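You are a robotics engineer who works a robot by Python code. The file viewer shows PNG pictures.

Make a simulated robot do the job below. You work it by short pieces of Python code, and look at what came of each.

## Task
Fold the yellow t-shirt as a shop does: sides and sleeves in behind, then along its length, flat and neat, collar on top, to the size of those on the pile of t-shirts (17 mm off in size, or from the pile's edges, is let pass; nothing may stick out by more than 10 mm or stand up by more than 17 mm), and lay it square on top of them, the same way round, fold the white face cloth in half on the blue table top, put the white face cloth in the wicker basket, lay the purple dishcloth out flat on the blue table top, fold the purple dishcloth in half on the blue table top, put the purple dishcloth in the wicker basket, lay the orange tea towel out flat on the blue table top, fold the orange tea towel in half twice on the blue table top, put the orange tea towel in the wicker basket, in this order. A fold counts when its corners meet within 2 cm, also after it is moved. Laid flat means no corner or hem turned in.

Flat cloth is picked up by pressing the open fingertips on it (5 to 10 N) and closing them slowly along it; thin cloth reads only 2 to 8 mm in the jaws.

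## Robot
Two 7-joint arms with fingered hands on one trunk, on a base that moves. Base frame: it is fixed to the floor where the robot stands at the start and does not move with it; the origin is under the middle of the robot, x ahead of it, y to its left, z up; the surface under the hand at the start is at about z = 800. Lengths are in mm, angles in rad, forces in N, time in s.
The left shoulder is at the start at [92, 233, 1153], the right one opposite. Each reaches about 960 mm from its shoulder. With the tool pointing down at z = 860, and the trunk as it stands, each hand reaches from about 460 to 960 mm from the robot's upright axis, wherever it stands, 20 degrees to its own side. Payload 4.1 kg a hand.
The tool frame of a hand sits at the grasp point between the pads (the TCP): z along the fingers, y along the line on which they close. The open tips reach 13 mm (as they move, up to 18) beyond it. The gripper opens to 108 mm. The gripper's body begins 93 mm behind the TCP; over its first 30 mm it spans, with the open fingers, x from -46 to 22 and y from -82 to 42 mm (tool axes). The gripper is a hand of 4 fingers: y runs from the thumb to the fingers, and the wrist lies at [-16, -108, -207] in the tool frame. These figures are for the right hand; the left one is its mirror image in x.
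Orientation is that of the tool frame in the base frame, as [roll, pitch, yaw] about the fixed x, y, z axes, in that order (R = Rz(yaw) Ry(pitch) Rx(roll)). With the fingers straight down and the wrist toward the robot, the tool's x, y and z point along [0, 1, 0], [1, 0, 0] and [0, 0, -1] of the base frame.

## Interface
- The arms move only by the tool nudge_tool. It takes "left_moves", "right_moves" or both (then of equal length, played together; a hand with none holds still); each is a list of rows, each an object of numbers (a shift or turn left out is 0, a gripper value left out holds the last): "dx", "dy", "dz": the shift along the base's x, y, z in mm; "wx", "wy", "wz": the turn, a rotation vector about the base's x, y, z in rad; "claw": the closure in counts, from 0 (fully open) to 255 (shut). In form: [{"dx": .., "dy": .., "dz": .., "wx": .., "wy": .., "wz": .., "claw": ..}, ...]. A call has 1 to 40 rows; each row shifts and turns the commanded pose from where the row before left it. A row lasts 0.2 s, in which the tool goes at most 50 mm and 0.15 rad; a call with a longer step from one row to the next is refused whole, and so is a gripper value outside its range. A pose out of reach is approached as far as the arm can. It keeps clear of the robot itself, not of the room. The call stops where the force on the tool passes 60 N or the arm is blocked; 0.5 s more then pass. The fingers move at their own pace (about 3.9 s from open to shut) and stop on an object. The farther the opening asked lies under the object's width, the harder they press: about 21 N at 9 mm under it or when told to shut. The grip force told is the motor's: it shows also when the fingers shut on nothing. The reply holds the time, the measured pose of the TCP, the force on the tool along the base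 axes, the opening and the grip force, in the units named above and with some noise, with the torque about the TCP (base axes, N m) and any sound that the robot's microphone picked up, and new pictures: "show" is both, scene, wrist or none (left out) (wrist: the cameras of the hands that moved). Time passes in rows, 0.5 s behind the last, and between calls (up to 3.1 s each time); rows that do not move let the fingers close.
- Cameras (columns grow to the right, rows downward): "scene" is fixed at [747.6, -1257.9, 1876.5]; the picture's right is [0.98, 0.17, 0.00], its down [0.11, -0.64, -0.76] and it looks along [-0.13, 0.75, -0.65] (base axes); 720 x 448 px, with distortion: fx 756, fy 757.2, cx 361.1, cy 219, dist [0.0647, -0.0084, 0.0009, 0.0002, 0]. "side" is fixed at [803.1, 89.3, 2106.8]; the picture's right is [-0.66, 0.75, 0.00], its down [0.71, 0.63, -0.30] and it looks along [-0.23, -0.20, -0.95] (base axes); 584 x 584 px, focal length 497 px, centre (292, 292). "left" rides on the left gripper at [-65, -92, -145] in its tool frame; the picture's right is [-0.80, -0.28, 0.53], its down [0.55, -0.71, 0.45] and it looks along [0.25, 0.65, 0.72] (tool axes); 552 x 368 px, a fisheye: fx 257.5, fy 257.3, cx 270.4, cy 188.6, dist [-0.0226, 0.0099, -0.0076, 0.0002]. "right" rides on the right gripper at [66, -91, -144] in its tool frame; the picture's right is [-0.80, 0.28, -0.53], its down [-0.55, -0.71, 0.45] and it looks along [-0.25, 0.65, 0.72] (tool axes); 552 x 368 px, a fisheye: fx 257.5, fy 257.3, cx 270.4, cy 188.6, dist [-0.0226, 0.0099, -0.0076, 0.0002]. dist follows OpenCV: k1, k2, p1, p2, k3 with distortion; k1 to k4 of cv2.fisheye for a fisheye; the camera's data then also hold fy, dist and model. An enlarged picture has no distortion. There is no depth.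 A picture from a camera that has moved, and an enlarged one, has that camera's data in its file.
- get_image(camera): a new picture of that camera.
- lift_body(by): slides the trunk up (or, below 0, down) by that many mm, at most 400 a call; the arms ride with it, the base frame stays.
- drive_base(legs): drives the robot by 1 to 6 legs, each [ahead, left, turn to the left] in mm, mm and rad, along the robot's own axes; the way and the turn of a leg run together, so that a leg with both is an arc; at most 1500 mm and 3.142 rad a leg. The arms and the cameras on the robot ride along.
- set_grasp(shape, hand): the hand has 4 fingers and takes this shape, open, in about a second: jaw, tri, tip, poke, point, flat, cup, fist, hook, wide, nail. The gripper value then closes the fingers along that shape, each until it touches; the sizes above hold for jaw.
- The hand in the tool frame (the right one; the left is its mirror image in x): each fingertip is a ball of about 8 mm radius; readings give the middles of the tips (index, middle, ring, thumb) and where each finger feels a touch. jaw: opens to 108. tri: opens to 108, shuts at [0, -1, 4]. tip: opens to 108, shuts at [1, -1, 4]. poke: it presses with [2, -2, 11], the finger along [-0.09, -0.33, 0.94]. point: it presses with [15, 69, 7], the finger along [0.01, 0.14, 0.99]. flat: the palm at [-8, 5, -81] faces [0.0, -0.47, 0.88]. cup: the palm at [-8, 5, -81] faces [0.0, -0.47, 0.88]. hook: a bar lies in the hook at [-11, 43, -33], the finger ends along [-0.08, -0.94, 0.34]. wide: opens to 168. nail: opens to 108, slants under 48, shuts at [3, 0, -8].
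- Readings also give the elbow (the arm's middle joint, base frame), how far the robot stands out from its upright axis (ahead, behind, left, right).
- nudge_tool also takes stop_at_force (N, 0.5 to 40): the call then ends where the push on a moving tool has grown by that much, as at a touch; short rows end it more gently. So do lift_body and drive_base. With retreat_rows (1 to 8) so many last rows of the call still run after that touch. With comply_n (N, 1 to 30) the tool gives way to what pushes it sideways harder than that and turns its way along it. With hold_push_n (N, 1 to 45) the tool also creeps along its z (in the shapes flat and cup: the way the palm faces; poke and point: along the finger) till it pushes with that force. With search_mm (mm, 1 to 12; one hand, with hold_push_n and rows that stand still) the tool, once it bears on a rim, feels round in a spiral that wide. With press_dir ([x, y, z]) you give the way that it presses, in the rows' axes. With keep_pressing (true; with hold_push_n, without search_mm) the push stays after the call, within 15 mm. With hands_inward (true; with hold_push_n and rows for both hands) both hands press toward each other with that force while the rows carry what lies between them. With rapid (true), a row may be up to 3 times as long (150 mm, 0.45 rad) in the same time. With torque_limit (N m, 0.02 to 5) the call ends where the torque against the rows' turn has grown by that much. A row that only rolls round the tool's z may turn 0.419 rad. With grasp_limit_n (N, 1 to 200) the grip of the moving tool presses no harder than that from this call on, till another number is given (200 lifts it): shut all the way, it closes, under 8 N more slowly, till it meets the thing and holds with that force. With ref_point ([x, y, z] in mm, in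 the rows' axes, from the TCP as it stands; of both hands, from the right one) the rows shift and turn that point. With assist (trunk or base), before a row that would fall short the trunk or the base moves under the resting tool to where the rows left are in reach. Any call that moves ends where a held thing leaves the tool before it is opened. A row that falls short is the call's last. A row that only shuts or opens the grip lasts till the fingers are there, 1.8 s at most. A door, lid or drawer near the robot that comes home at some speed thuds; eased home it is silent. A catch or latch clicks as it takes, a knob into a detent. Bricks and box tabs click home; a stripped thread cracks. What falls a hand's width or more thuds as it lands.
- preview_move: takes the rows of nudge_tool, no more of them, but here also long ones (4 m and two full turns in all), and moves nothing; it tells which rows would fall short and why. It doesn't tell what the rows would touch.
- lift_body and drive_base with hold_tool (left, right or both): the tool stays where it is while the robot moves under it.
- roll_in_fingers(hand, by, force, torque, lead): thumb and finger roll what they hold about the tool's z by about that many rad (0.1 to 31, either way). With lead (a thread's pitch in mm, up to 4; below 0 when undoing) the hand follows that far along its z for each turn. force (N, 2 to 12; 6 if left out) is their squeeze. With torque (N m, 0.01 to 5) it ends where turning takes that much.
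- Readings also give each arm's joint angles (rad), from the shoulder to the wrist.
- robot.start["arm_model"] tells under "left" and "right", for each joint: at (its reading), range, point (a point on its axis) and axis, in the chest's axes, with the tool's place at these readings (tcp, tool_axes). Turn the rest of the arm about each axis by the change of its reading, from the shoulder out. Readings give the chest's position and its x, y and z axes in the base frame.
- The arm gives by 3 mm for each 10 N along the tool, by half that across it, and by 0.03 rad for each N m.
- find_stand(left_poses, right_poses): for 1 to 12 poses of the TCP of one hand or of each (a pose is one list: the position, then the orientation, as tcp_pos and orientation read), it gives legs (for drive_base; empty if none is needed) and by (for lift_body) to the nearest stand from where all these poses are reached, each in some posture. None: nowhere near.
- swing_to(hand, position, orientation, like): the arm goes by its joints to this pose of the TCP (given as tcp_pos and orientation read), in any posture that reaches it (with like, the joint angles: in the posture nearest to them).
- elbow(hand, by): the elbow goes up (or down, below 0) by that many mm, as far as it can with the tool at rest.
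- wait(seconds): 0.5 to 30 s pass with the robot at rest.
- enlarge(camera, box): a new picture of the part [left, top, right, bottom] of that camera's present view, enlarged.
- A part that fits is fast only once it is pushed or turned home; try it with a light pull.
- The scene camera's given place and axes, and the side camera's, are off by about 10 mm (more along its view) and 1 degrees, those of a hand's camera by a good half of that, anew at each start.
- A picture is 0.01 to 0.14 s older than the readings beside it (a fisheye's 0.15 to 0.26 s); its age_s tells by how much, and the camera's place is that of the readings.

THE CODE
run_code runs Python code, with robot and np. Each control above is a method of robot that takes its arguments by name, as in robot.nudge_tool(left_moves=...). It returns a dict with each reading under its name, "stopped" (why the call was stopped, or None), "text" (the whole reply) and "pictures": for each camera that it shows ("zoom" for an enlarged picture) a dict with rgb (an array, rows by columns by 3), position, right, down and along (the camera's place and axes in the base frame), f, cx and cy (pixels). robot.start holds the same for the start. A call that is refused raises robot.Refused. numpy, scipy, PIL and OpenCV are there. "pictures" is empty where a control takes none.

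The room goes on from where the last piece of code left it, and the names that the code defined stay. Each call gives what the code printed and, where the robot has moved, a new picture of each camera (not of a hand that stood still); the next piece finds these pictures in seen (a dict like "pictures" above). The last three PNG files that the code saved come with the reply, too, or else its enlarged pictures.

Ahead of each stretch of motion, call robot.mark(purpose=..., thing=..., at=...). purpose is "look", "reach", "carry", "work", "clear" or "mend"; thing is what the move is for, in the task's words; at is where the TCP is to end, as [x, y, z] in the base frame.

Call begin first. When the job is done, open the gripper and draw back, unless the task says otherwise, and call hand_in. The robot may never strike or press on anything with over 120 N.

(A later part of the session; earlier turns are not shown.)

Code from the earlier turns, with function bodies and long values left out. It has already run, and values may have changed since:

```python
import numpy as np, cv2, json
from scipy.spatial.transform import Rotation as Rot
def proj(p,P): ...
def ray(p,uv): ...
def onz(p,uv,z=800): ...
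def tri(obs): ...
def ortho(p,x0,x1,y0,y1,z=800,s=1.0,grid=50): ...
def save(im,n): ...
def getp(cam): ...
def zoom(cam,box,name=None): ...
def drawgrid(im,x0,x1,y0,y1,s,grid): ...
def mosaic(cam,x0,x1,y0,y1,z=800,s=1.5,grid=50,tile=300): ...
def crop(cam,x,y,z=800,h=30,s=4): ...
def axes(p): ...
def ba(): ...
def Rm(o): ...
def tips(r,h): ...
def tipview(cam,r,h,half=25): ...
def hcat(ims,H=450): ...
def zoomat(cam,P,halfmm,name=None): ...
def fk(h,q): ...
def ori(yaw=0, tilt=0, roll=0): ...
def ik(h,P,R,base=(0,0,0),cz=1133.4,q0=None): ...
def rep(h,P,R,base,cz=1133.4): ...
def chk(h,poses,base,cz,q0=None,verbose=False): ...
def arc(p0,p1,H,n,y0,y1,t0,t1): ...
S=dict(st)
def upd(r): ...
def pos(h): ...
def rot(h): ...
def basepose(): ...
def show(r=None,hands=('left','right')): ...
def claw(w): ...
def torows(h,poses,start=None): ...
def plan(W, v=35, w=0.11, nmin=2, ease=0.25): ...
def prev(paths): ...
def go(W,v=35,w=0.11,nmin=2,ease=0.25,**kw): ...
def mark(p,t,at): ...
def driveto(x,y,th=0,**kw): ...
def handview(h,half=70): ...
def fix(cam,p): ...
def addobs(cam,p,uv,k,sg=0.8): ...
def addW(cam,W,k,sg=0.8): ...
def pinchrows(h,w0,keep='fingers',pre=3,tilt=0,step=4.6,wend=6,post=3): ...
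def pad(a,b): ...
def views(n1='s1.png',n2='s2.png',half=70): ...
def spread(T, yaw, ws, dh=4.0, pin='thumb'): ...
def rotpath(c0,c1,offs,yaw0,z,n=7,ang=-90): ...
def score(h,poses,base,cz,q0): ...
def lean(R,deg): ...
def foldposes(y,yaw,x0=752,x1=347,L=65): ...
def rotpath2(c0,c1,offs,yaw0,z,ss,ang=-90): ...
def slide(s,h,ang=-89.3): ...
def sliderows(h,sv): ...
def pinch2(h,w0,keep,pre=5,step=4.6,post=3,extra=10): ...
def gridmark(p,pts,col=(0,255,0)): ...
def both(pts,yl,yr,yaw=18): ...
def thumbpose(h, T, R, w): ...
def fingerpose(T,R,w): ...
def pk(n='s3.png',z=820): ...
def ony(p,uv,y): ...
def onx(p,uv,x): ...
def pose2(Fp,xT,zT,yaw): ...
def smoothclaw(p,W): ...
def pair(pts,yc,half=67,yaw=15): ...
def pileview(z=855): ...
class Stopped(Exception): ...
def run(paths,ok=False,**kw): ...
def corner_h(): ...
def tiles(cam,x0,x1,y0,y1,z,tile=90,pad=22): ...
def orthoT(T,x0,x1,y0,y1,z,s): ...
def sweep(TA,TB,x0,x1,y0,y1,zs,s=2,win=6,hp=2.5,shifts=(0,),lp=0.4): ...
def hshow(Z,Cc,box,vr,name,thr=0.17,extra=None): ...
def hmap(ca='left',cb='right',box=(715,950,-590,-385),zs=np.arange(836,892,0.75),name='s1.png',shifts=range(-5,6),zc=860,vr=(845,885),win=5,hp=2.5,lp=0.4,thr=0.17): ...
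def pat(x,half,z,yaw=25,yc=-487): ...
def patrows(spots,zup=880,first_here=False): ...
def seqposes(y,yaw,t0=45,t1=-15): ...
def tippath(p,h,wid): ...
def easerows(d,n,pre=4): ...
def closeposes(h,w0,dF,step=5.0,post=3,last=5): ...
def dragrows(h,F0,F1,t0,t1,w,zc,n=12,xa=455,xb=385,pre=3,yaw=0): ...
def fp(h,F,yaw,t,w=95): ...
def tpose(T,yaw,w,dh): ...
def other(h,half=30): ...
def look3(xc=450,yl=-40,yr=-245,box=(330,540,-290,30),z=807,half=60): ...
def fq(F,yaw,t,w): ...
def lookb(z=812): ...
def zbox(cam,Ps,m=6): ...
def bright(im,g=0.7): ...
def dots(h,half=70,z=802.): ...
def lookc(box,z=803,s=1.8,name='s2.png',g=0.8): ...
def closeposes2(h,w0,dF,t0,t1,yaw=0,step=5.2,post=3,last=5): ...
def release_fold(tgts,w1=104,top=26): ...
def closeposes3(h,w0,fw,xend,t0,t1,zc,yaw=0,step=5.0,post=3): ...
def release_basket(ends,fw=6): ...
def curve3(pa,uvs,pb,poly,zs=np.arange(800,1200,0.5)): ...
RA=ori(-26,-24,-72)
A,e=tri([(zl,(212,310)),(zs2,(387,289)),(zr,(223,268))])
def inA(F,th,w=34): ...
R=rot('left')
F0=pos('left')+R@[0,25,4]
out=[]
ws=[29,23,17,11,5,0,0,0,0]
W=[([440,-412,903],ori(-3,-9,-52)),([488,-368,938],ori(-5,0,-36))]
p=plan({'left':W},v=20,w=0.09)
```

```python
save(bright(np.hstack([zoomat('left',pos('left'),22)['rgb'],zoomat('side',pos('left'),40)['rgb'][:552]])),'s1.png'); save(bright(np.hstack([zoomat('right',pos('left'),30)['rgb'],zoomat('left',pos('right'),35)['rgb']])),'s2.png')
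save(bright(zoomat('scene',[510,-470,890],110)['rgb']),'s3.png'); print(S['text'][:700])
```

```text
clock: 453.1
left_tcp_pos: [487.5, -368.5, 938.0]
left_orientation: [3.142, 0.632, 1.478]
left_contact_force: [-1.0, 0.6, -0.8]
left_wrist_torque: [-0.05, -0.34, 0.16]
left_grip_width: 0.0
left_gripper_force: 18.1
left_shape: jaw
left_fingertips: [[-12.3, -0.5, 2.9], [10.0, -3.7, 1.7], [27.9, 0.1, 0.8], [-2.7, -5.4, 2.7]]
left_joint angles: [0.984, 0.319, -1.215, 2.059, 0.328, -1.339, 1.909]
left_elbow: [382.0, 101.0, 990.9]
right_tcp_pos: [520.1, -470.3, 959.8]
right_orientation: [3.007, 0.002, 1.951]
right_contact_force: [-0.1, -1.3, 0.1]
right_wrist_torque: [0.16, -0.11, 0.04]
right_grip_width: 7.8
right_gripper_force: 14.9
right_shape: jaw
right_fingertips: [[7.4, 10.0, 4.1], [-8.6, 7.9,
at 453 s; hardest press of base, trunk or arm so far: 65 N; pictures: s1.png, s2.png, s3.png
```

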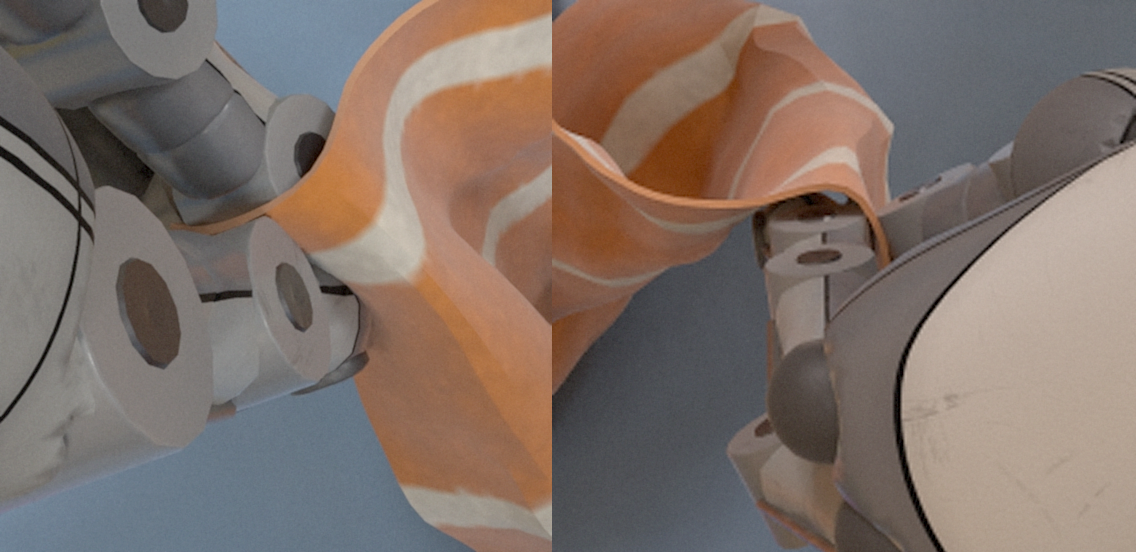

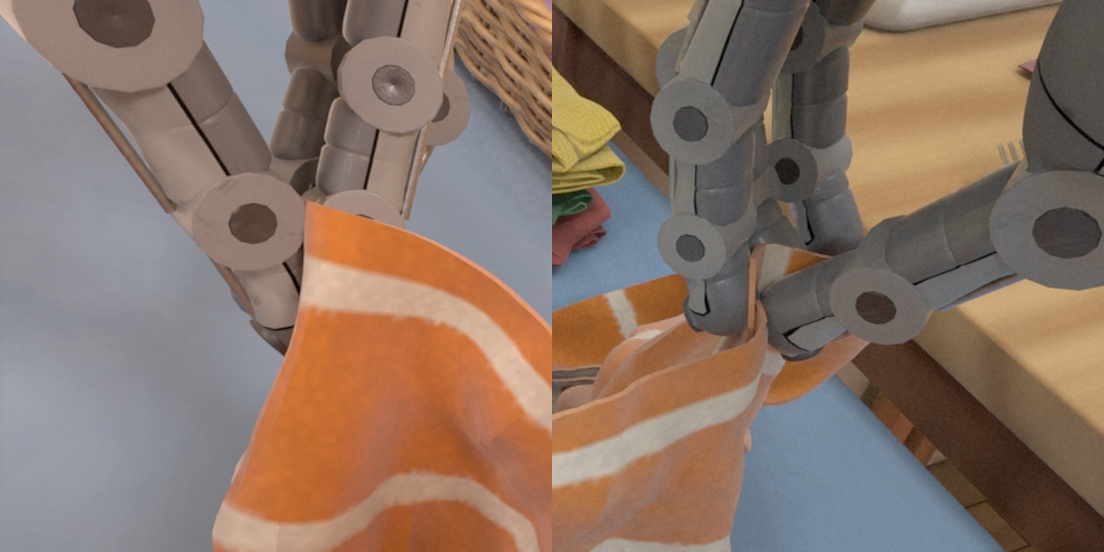

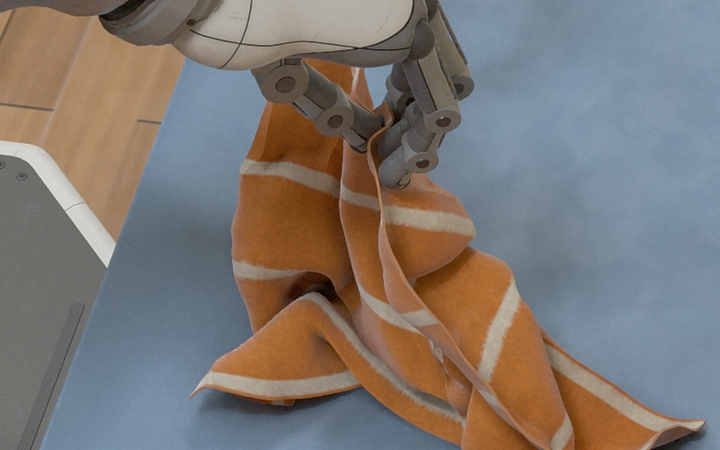

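```python
mark('work','orange tea towel',[490,-320,948])
upd(robot.nudge_tool(right_moves=[dict(claw=255)],grasp_limit_n=3)); show(hands=('right',))
p=plan({'left':[([490,-325,948],ori(-5,3,-27))]},v=7,w=0.09); run(p); show()
save(bright(np.hstack([zoomat('left',pos('left'),45)['rgb'],zoomat('side',[500,-400,930],100)['rgb'][:552]])),'s1.png'); save(bright(np.hstack([zoomat('right',[500,-400,945],70)['rgb'],zoomat('left',pos('right'),35)['rgb']])),'s2.png')
```

```text
t 453.9 stopped None base [-32.1, -170.6, 0.005] cz 1181.5
  right [520.1, -470.3, 959.8] yaw/tilt/roll [21.8  7.7 -0.1] F [-0.1, -1.3, 0.1] w 5.4 gf 4.4 q [ 1.09  1.61 -1.46  2.39  0.58 -0.66  1.19]
     tips [[7.9, 9.3, 4.1], [-9.0, 8.0, 3.0], [-27.5, 6.5, 0.7], [1.8, -7.1, 1.9]] {}
t 456.2 stopped None base [-32.1, -170.6, 0.005] cz 1181.6
  left [490.4, -324.6, 947.8] yaw/tilt/roll [ -5.    3.  -26.8] F [-1.1, 0.5, 0.7] w 0.0 gf 17.6 q [ 1.05  0.39 -1.23  2.15  0.38 -1.49  1.86]
     tips [[-12.3, -0.5, 2.9], [10.0, -3.7, 1.7], [27.9, 0.1, 0.8], [-2.7, -5.4, 2.7]] {}
  right [520.1, -470.3, 959.8] yaw/tilt/roll [21.8  7.7 -0.1] F [-0.3, -1.4, 0.2] w 2.0 gf 2.8 q [ 1.09  1.61 -1.46  2.39  0.58 -0.66  1.19]
     tips [[7.5, 7.0, 4.0], [-10.5, 8.5, 3.5], [-26.6, 2.1, 0.6], [1.1, -8.4, 3.3]] {}
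at 456 s; hardest press of base, trunk or arm so far: 65 N; pictures: scene, right, left, side, s1.png, s2.png
```

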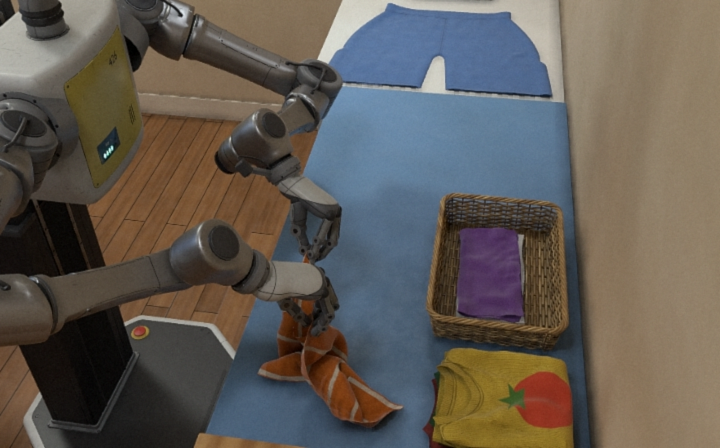

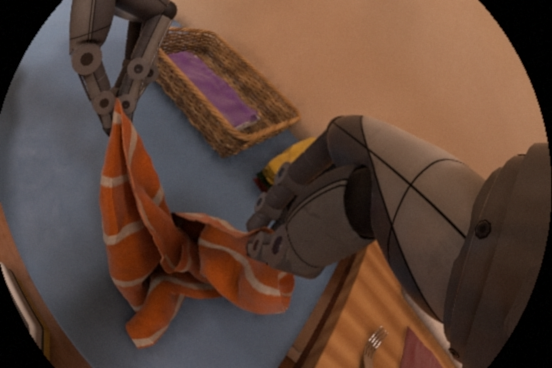

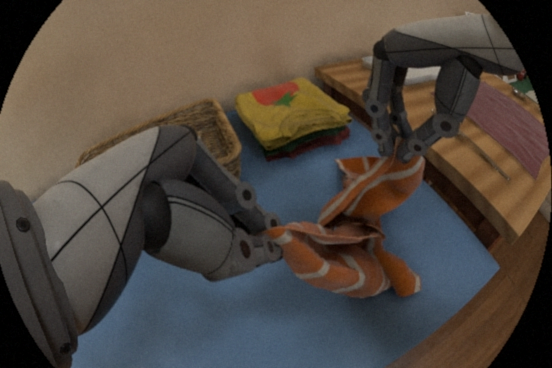

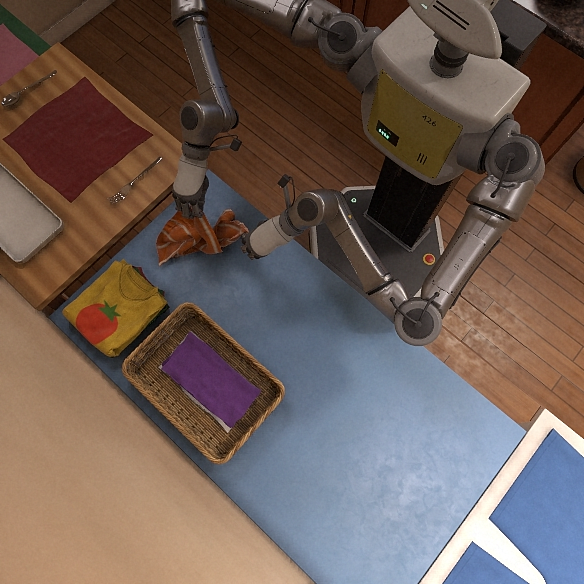

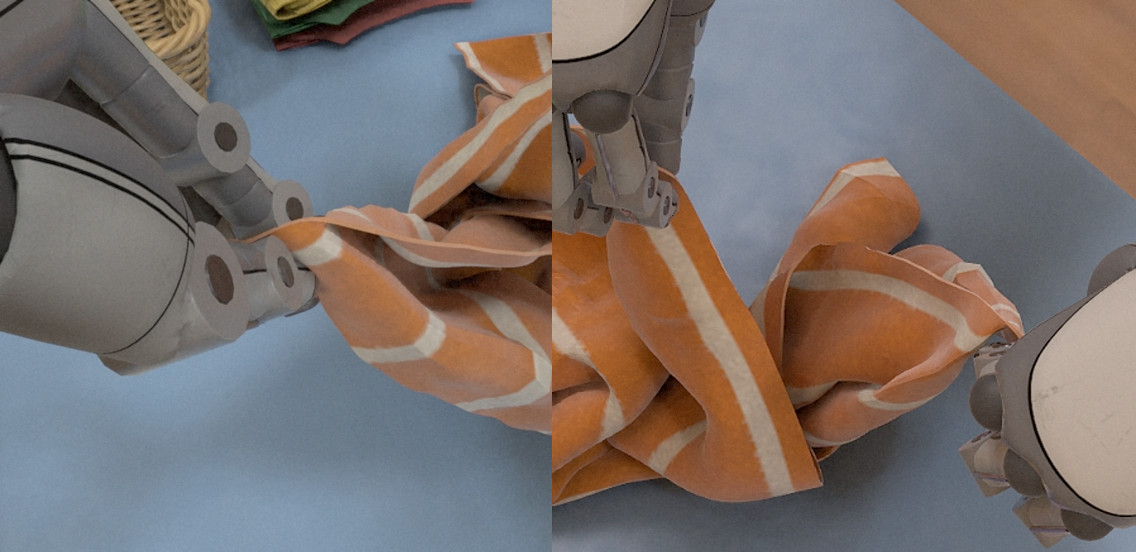

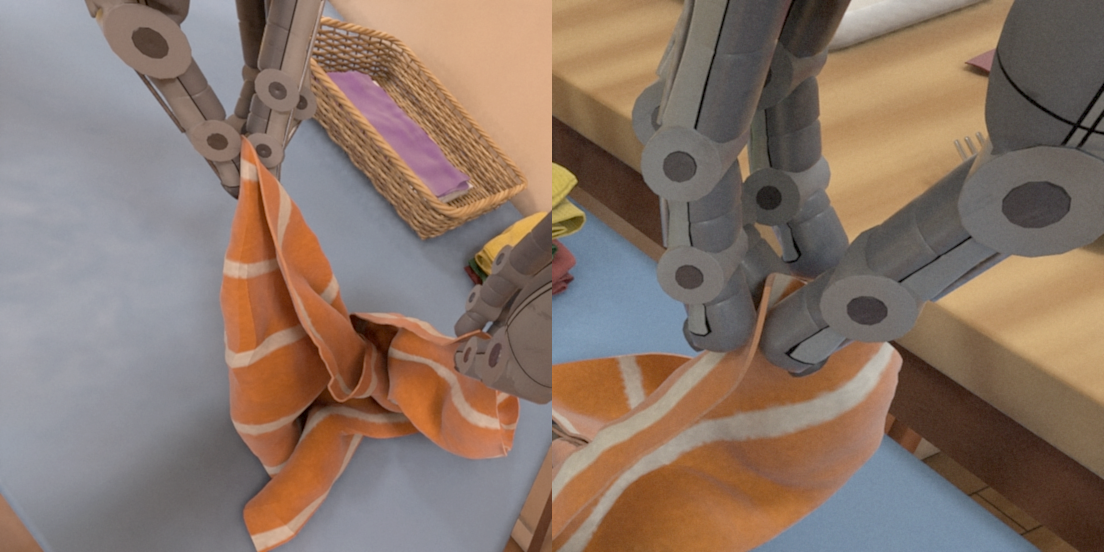

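```python
W={'left':[([510,-235,1010],ori(-3,5,-14)),([545,-95,1085],ori(0,10,0))],'right':[([530,-455,1020],ori(14,9,6)),([545,-400,1085],ori(5,10,15))]}
p=plan(W,v=26,w=0.09); prev(p)
mark('work','orange tea towel',W['right'][-1][0])
upd(robot.nudge_tool(right_moves=[dict(claw=255),dict(claw=255)],grasp_limit_n=16))
run(p); show()
save(bright(np.hstack([getp('left')['rgb'],getp('right')['rgb']])),'s1.png'); save(bright(hcat([zoomat('side',[545,-250,980],230)['rgb'],zoomat('scene',[545,-280,950],200)['rgb']],550)),'s2.png')
```

```text
rows 15 every row is in reach
left fingertips at the last pose, as now bent (base frame): [[546.0, -107.0, 1082.0], [542.0, -85.0, 1082.0], [545.0, -67.0, 1084.0], [541.0, -97.0, 1081.0]]
right fingertips at the last pose, as now bent (base frame): [[551.0, -391.0, 1085.0], [555.0, -408.0, 1080.0], [551.0, -426.0, 1079.0], [537.0, -399.0, 1081.0]]
t 460.8 stopped None base [-32.1, -170.6, 0.005] cz 1179.1
  left [545.7, -94.9, 1085.1] yaw/tilt/roll [-0.1 10.   0.3] F [-0.2, 0.6, 0.0] w 0.0 gf 17.6 q [ 1.3   0.84 -1.03  2.38  0.8  -1.83  1.61]
     tips [[-12.3, -0.5, 2.9], [10.0, -3.7, 1.7], [27.9, 0.1, 0.8], [-2.7, -5.4, 2.7]] {}
  right [545.0, -399.9, 1084.8] yaw/tilt/roll [ 5.   9.9 15. ] F [1.4, -2.7, -1.3] w 0.7 gf 16.2 q [ 1.36  1.56 -1.33  2.44  0.88 -0.87  1.51]
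     tips [[8.5, 5.3, 4.0], [-9.2, 6.0, 3.2], [-26.6, 2.1, 0.6], [1.6, -5.2, 2.4]] {}
at 461 s; hardest press of base, trunk or arm so far: 65 N; pictures: scene, right, left, side, s1.png, s2.png
```

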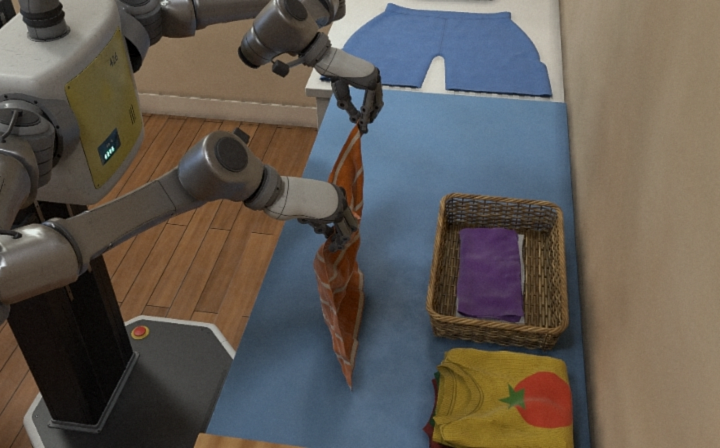

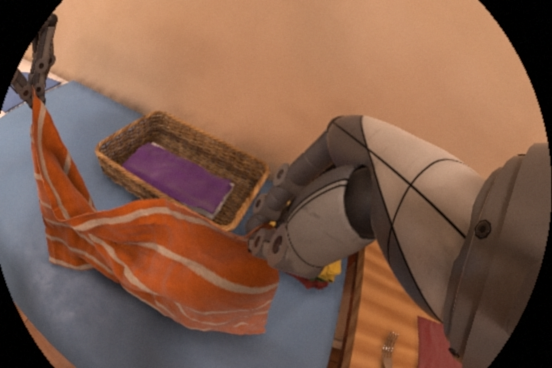

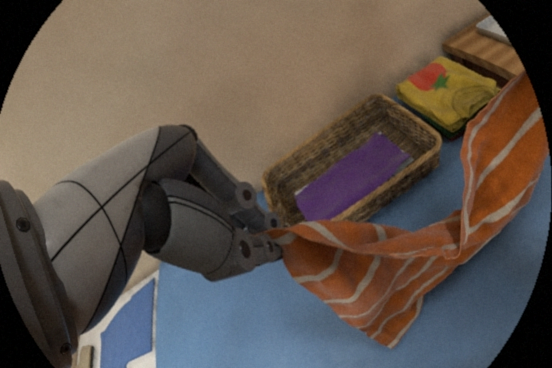

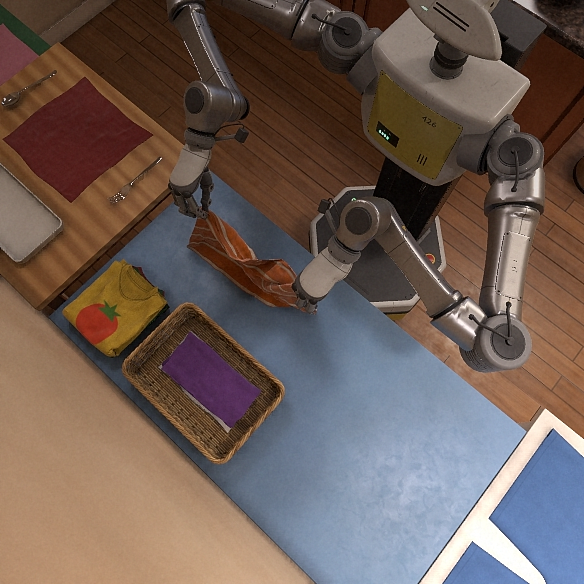

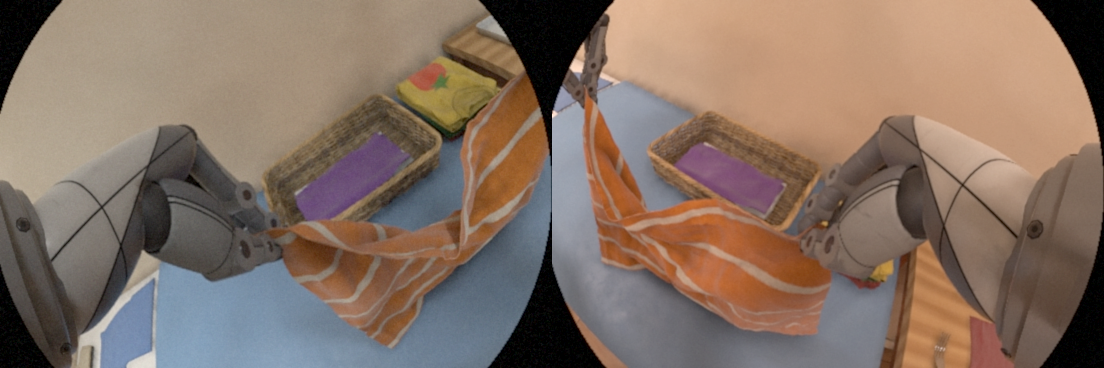

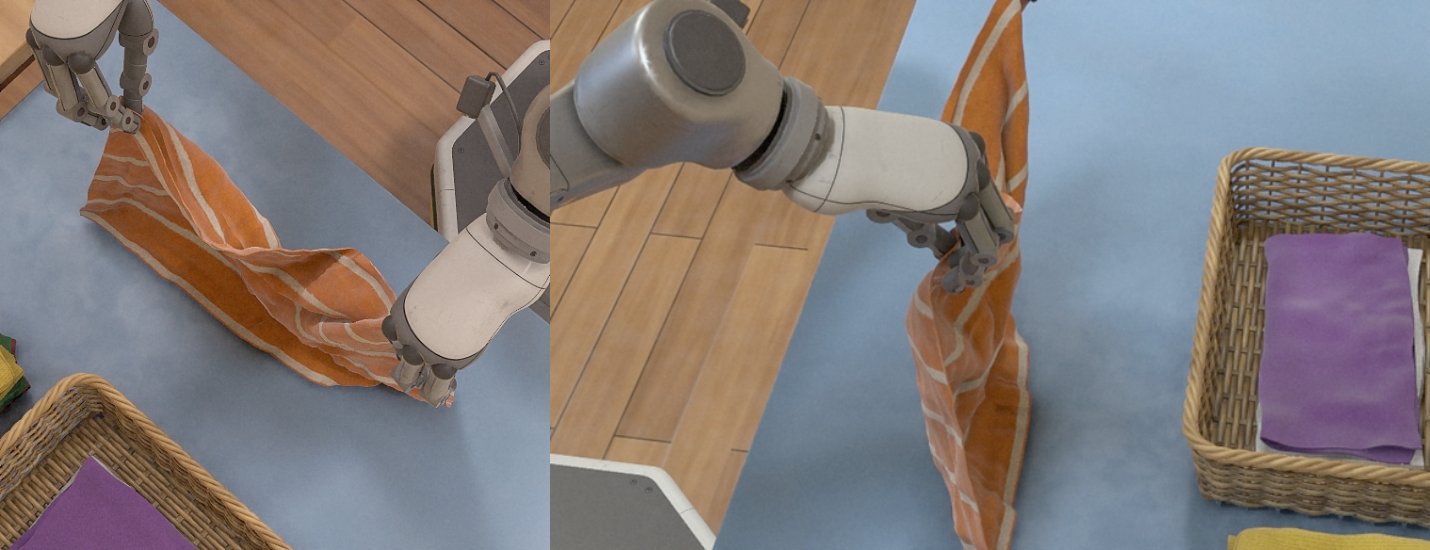

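```python
zs2=zoomat('side',[545,-250,980],230); pl_=zoom('left',[230,40,552,362]); pr_=zoom('right',[0,60,300,360])
save(bright(zs2['rgb']),'s1.png'); save(bright(np.hstack([pl_['rgb'],pr_['rgb']])),'s2.png')
```

```text
at 461 s; hardest press of base, trunk or arm so far: 65 N; pictures: s1.png, s2.png
```

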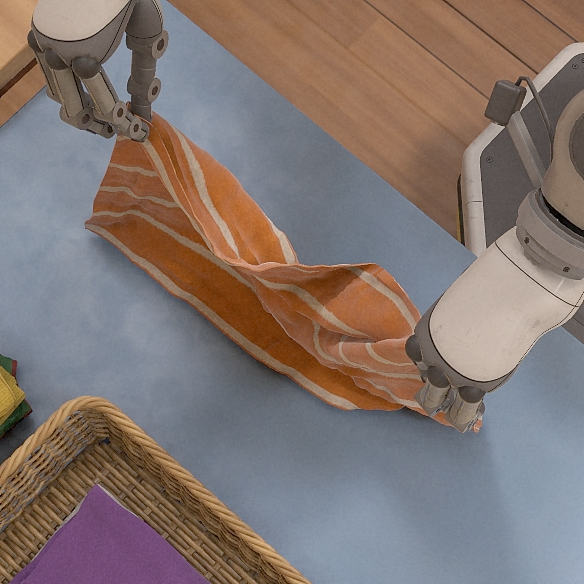

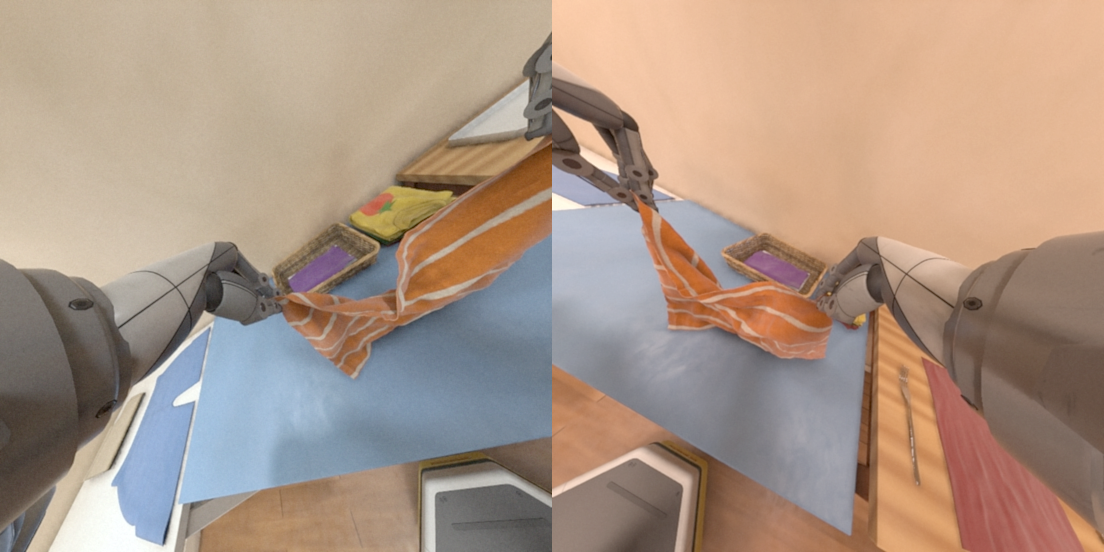

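```python
pl=getp('left'); pr=getp('right')
B,e=tri([(zs2,(85,226)),(pr,(266,333))]); print(B,e)
C,e=tri([(pl,(391,348)),(pr,(50,264))]); print(C,e)
bot=[(85,226),(130,259),(172,293),(200,312),(260,362),(290,377),(335,408),(400,410),(440,422)]
Pb=np.array([B]+[onz(zs2,uv,806) for uv in bot[1:]]+[C]); print(np.round(Pb),np.linalg.norm(np.diff(Pb,axis=0),axis=1).sum())
top=curve3(zs2,[(148,150),(175,197),(212,250),(245,266),(290,264),(340,265),(378,264),(400,287),(420,315)],pl,[(520,75),(468,130),(462,160),(462,220),(455,255),(400,255),(360,245),(320,228),(285,228)],np.arange(900,1100,1.))
print(top)
```

```text
[ 585.82947225 -487.07084741  809.79572443] [np.float64(1.327428238528866), np.float64(1.327428238529049)]
[475.83615004 -97.14219268 796.18143842] [np.float64(1.887492861492576), np.float64(1.887492861492754)]
[[ 586. -487.  810.]
 [ 580. -434.  806.]
 [ 578. -382.  806.]
 [ 574. -351.  806.]
 [ 573. -278.  806.]
 [ 565. -249.  806.]
 [ 559. -199.  806.]
 [ 522. -155.  806.]
 [ 507. -122.  806.]
 [ 476.  -97.  796.]] 424.9284913668867
[[ 551.1 -385.8 1056.     7.9]
 [ 562.1 -349.1 1043.     0.6]
 [ 570.7 -304.7 1026.     0.3]
 [ 562.  -279.1 1020.     0.2]
 [ 538.9 -253.6 1024.     0.4]
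 [ 510.7 -228.7 1011.     0.4]
 [ 490.9 -207.3 1012.     0.3]
 [ 501.5 -175.3 1040.     0.2]
 [ 521.7 -138.5 1090.     0.3]]
at 461 s; hardest press of base, trunk or arm so far: 65 N; pictures: none, as the robot has not moved
```

```python
W={'left':[([545,15,1095],ori(0,10,0))],'right':[([545,-358,1095],ori(0,10,15))]}
p=plan(W,v=25,w=0.09); prev(p)
mark('carry','orange tea towel',[365,58,1095]); run(p)
driveto(-205,245,0); show()
save(bright(np.hstack([getp('left')['rgb'],getp('right')['rgb']])),'s1.png'); save(bright(hcat([zoomat('side',[400,245,980],260)['rgb'],zoomat('scene',[400,245,950],220)['rgb']],550)),'s2.png')
```

```text
rows 6 every row is in reach
left fingertips at the last pose, as now bent (base frame): [[545.0, 3.0, 1092.0], [541.0, 25.0, 1093.0], [545.0, 43.0, 1094.0], [540.0, 13.0, 1091.0]]
right fingertips at the last pose, as now bent (base frame): [[551.0, -349.0, 1095.0], [552.0, -367.0, 1091.0], [549.0, -384.0, 1089.0], [540.0, -356.0, 1093.0]]
t 466.7 stopped None base [-206.2, 240.1, -0.005] cz 1187.7
  left [373.4, 426.1, 1095.2] yaw/tilt/roll [-0.4 10.1 -0.3] F [-0.5, 0.8, 1.4] w 0.0 gf 17.8 q [ 1.13  1.15 -0.89  2.47  0.84 -1.63  1.45]
     tips [[-12.3, -0.5, 2.9], [10.0, -3.7, 1.7], [27.9, 0.1, 0.8], [-2.7, -5.4, 2.7]] {}
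  right [371.3, 52.2, 1095.4] yaw/tilt/roll [-0.1 10.1 14.9] F [0.5, 0.3, -1.2] w 0.7 gf 16.3 q [ 1.39  1.43 -1.31  2.47  0.81 -1.07  1.7 ]
     tips [[8.5, 5.3, 4.0], [-9.2, 6.0, 3.2], [-26.6, 2.1, 0.6], [1.6, -5.2, 2.4]] {}
at 467 s; hardest press of base, trunk or arm so far: 65 N; pictures: scene, right, left, side, s1.png, s2.png
```

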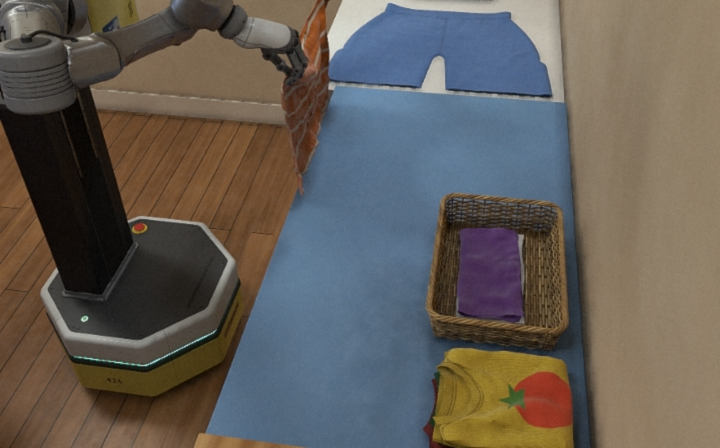

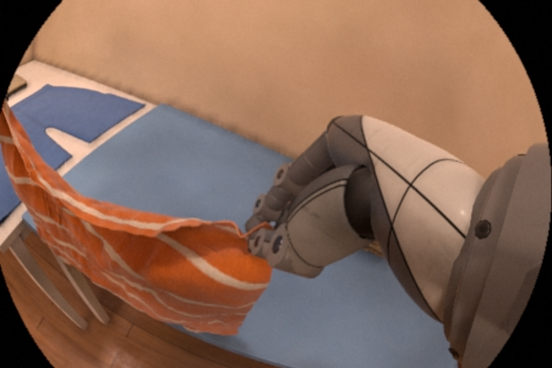

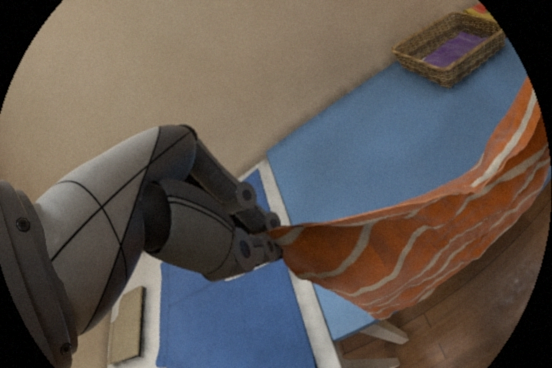

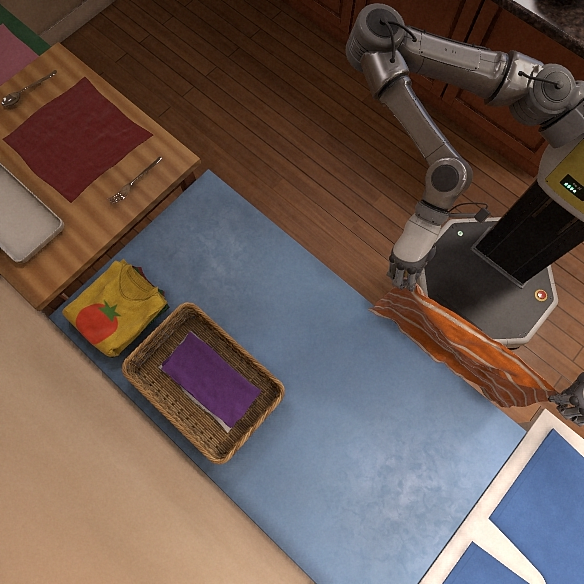

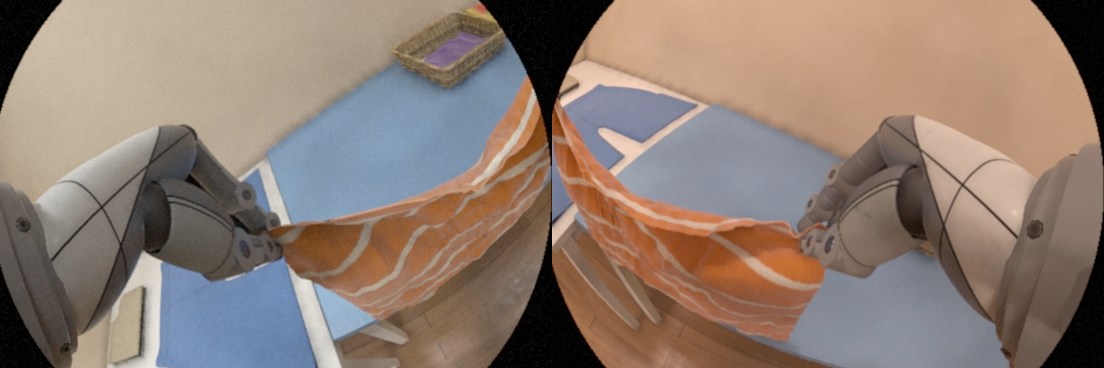

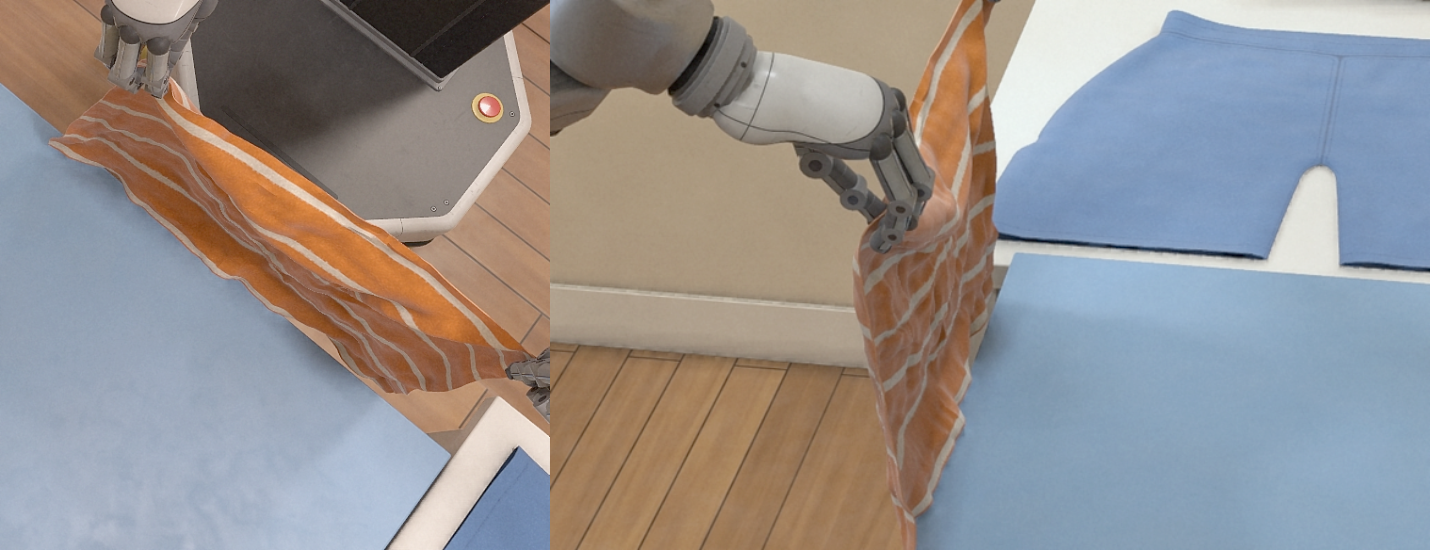

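```python
zs2=zoomat('side',[380,245,1050],230); pl=getp('left'); pr=getp('right')
save(bright(cv2.resize(zs2['rgb'],None,fx=1.6,fy=1.6)),'s1.png'); save(bright(cv2.resize(pl['rgb'],None,fx=2,fy=2)),'s2.png'); save(bright(cv2.resize(pr['rgb'],None,fx=2,fy=2)),'s3.png')
```

```text
at 468 s; hardest press of base, trunk or arm so far: 65 N; pictures: s1.png, s2.png, s3.png
```

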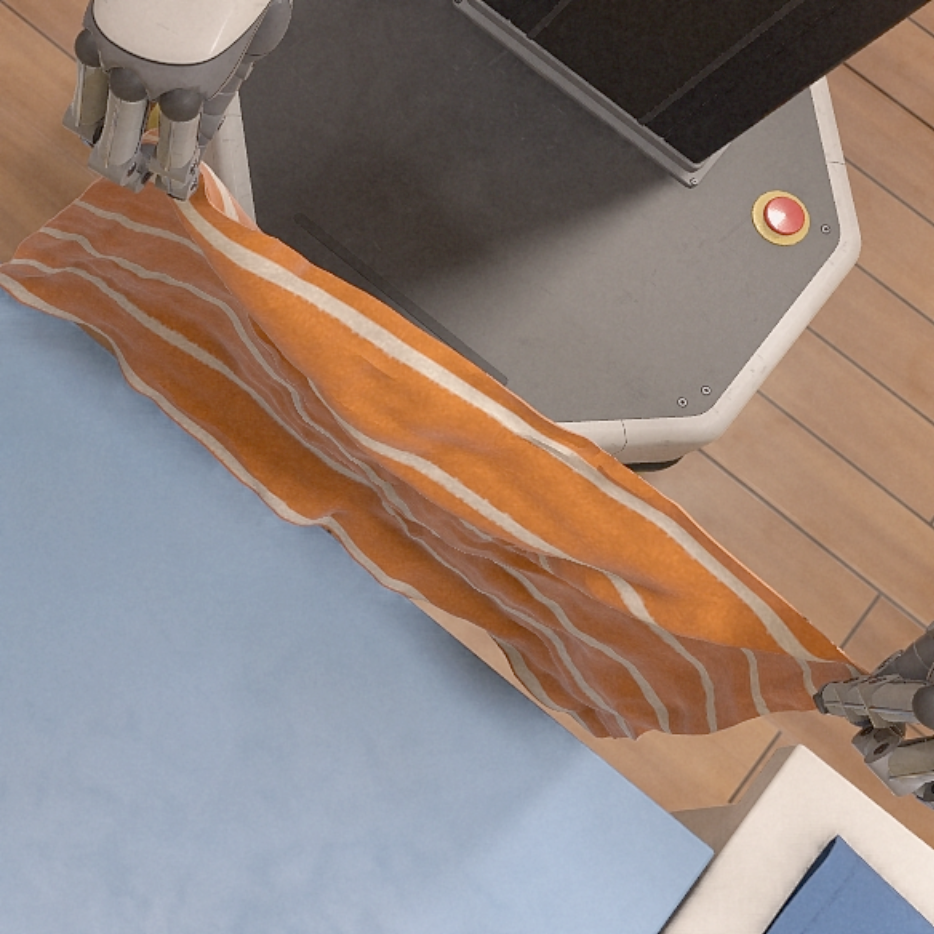

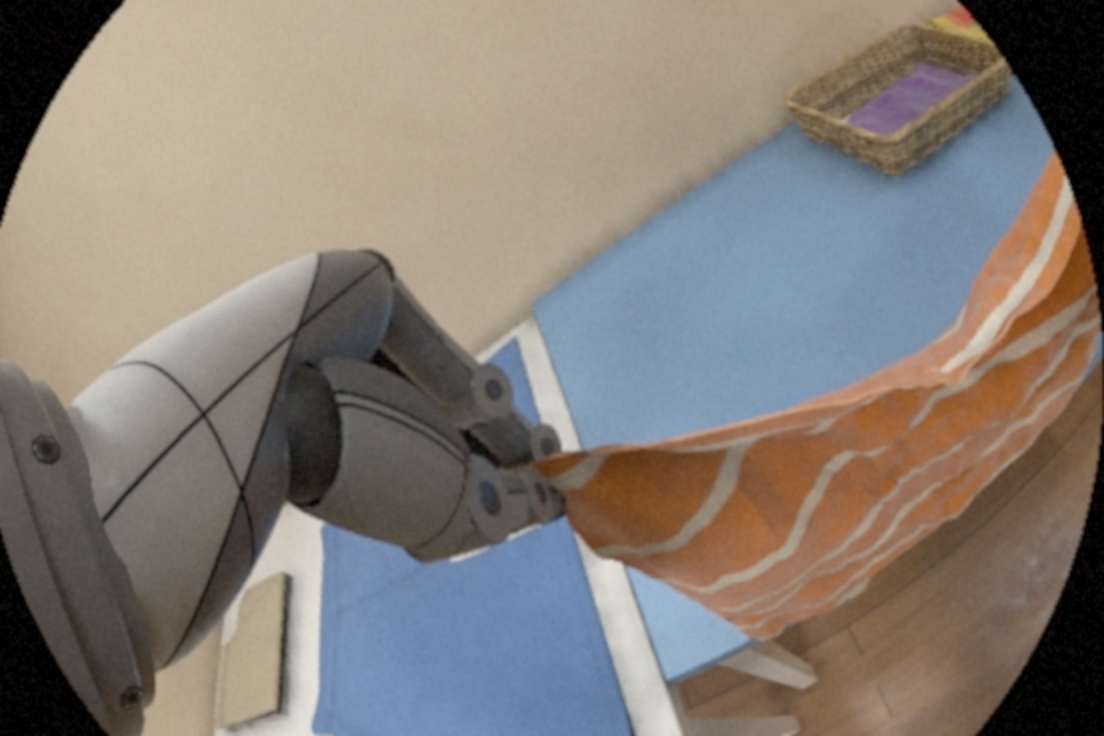

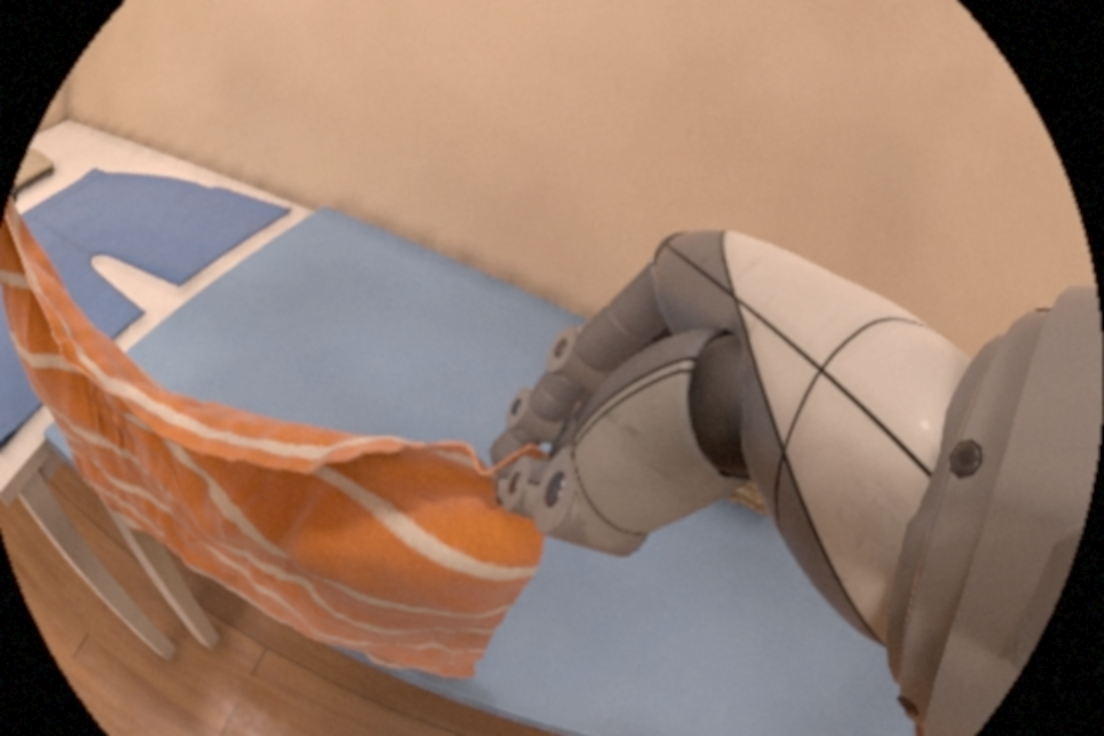

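```python
sp=np.array([(203,163),(235,200),(262,232),(330,274),(410,320),(500,384),(550,420),(610,455),(690,515),(770,590),(820,632),(868,672)])/1.6
rp=np.array([(486,472),(470,447),(430,444),(385,437),(345,447),(312,472),(260,468),(200,447),(150,420),(100,385),(60,345),(30,280),(10,205)])/2
top=curve3(zs2,sp,pr,rp,np.arange(1000,1130,0.5)); print(top)
print(np.linalg.norm(np.diff(top[:,:3],axis=0),axis=1).sum(), tips(S,'left')[[0,3]],tips(S,'right')[[0,3]])
```

```text
[[ 364.5   65.  1096.5    4. ]
 [ 368.2   86.8 1095.     0.1]
 [ 368.3  105.4 1086.     0.1]
 [ 351.1  142.3 1057.     0. ]
 [ 342.1  184.  1052.5    0.2]
 [ 339.   233.4 1052.5    0.2]
 [ 338.4  260.2 1054.5    0.1]
 [ 338.3  288.2 1065.5    0.3]
 [ 346.3  325.9 1086.5    0.2]
 [ 358.1  365.9 1103.5    0.1]
 [ 358.2  392.4 1102.     6.1]
 [ 357.3  418.2 1098.5   12.3]]
383.6889446680894 [[ 373.32122923  413.78567999 1092.31879922]
 [ 368.53726363  423.41983016 1091.60688372]] [[ 376.82656775   61.43448821 1094.67800525]
 [ 366.51925954   54.37073688 1092.60850899]]
at 468 s; hardest press of base, trunk or arm so far: 65 N; pictures: none, as the robot has not moved
```

```python
W={'left':[([345,433,1060],ori(0,2,0)),([335,436,985],ori(0,-4,0))],'right':[([345,45,1060],ori(0,2,18)),([335,42,985],ori(0,-4,20))]}
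p=plan(W,v=25,w=0.09); prev(p)
mark('carry','orange tea towel',W['right'][-1][0]); run(p); show()
save(bright(np.hstack([getp('left')['rgb'],getp('right')['rgb']])),'s1.png'); save(bright(hcat([zoomat('side',[350,245,900],260)['rgb'],zoomat('scene',[350,245,860],240)['rgb']],550)),'s2.png')
```

```text
rows 7 every row is in reach
left fingertips at the last pose, as now bent (base frame): [[334.0, 423.0, 982.0], [331.0, 445.0, 983.0], [335.0, 463.0, 984.0], [329.0, 433.0, 982.0]]
right fingertips at the last pose, as now bent (base frame): [[341.0, 52.0, 984.0], [340.0, 34.0, 979.0], [337.0, 17.0, 976.0], [330.0, 45.0, 984.0]]
t 469.5 stopped None base [-206.2, 240.1, -0.005] cz 1187.7
  left [334.2, 435.5, 985.2] yaw/tilt/roll [-0.1 -3.7 -0.2] F [-0.4, 0.7, 0.8] w 0.0 gf 17.9 q [ 0.96  1.14 -0.96  2.47  0.86 -1.6   1.46]
     tips [[-12.3, -0.5, 2.9], [10.0, -3.7, 1.7], [27.9, 0.1, 0.8], [-2.7, -5.4, 2.7]] {}
  right [334.3, 41.6, 985.0] yaw/tilt/roll [ 0.1 -3.8 19.9] F [1.6, -1.5, 0.8] w 0.7 gf 16.2 q [ 1.18  1.43 -1.36  2.45  0.83 -0.92  1.69]
     tips [[8.5, 5.3, 4.0], [-9.2, 6.0, 3.2], [-26.6, 2.1, 0.6], [1.9, -4.3, 2.0]] {}
at 470 s; hardest press of base, trunk or arm so far: 65 N; pictures: scene, right, left, side, s1.png, s2.png
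```

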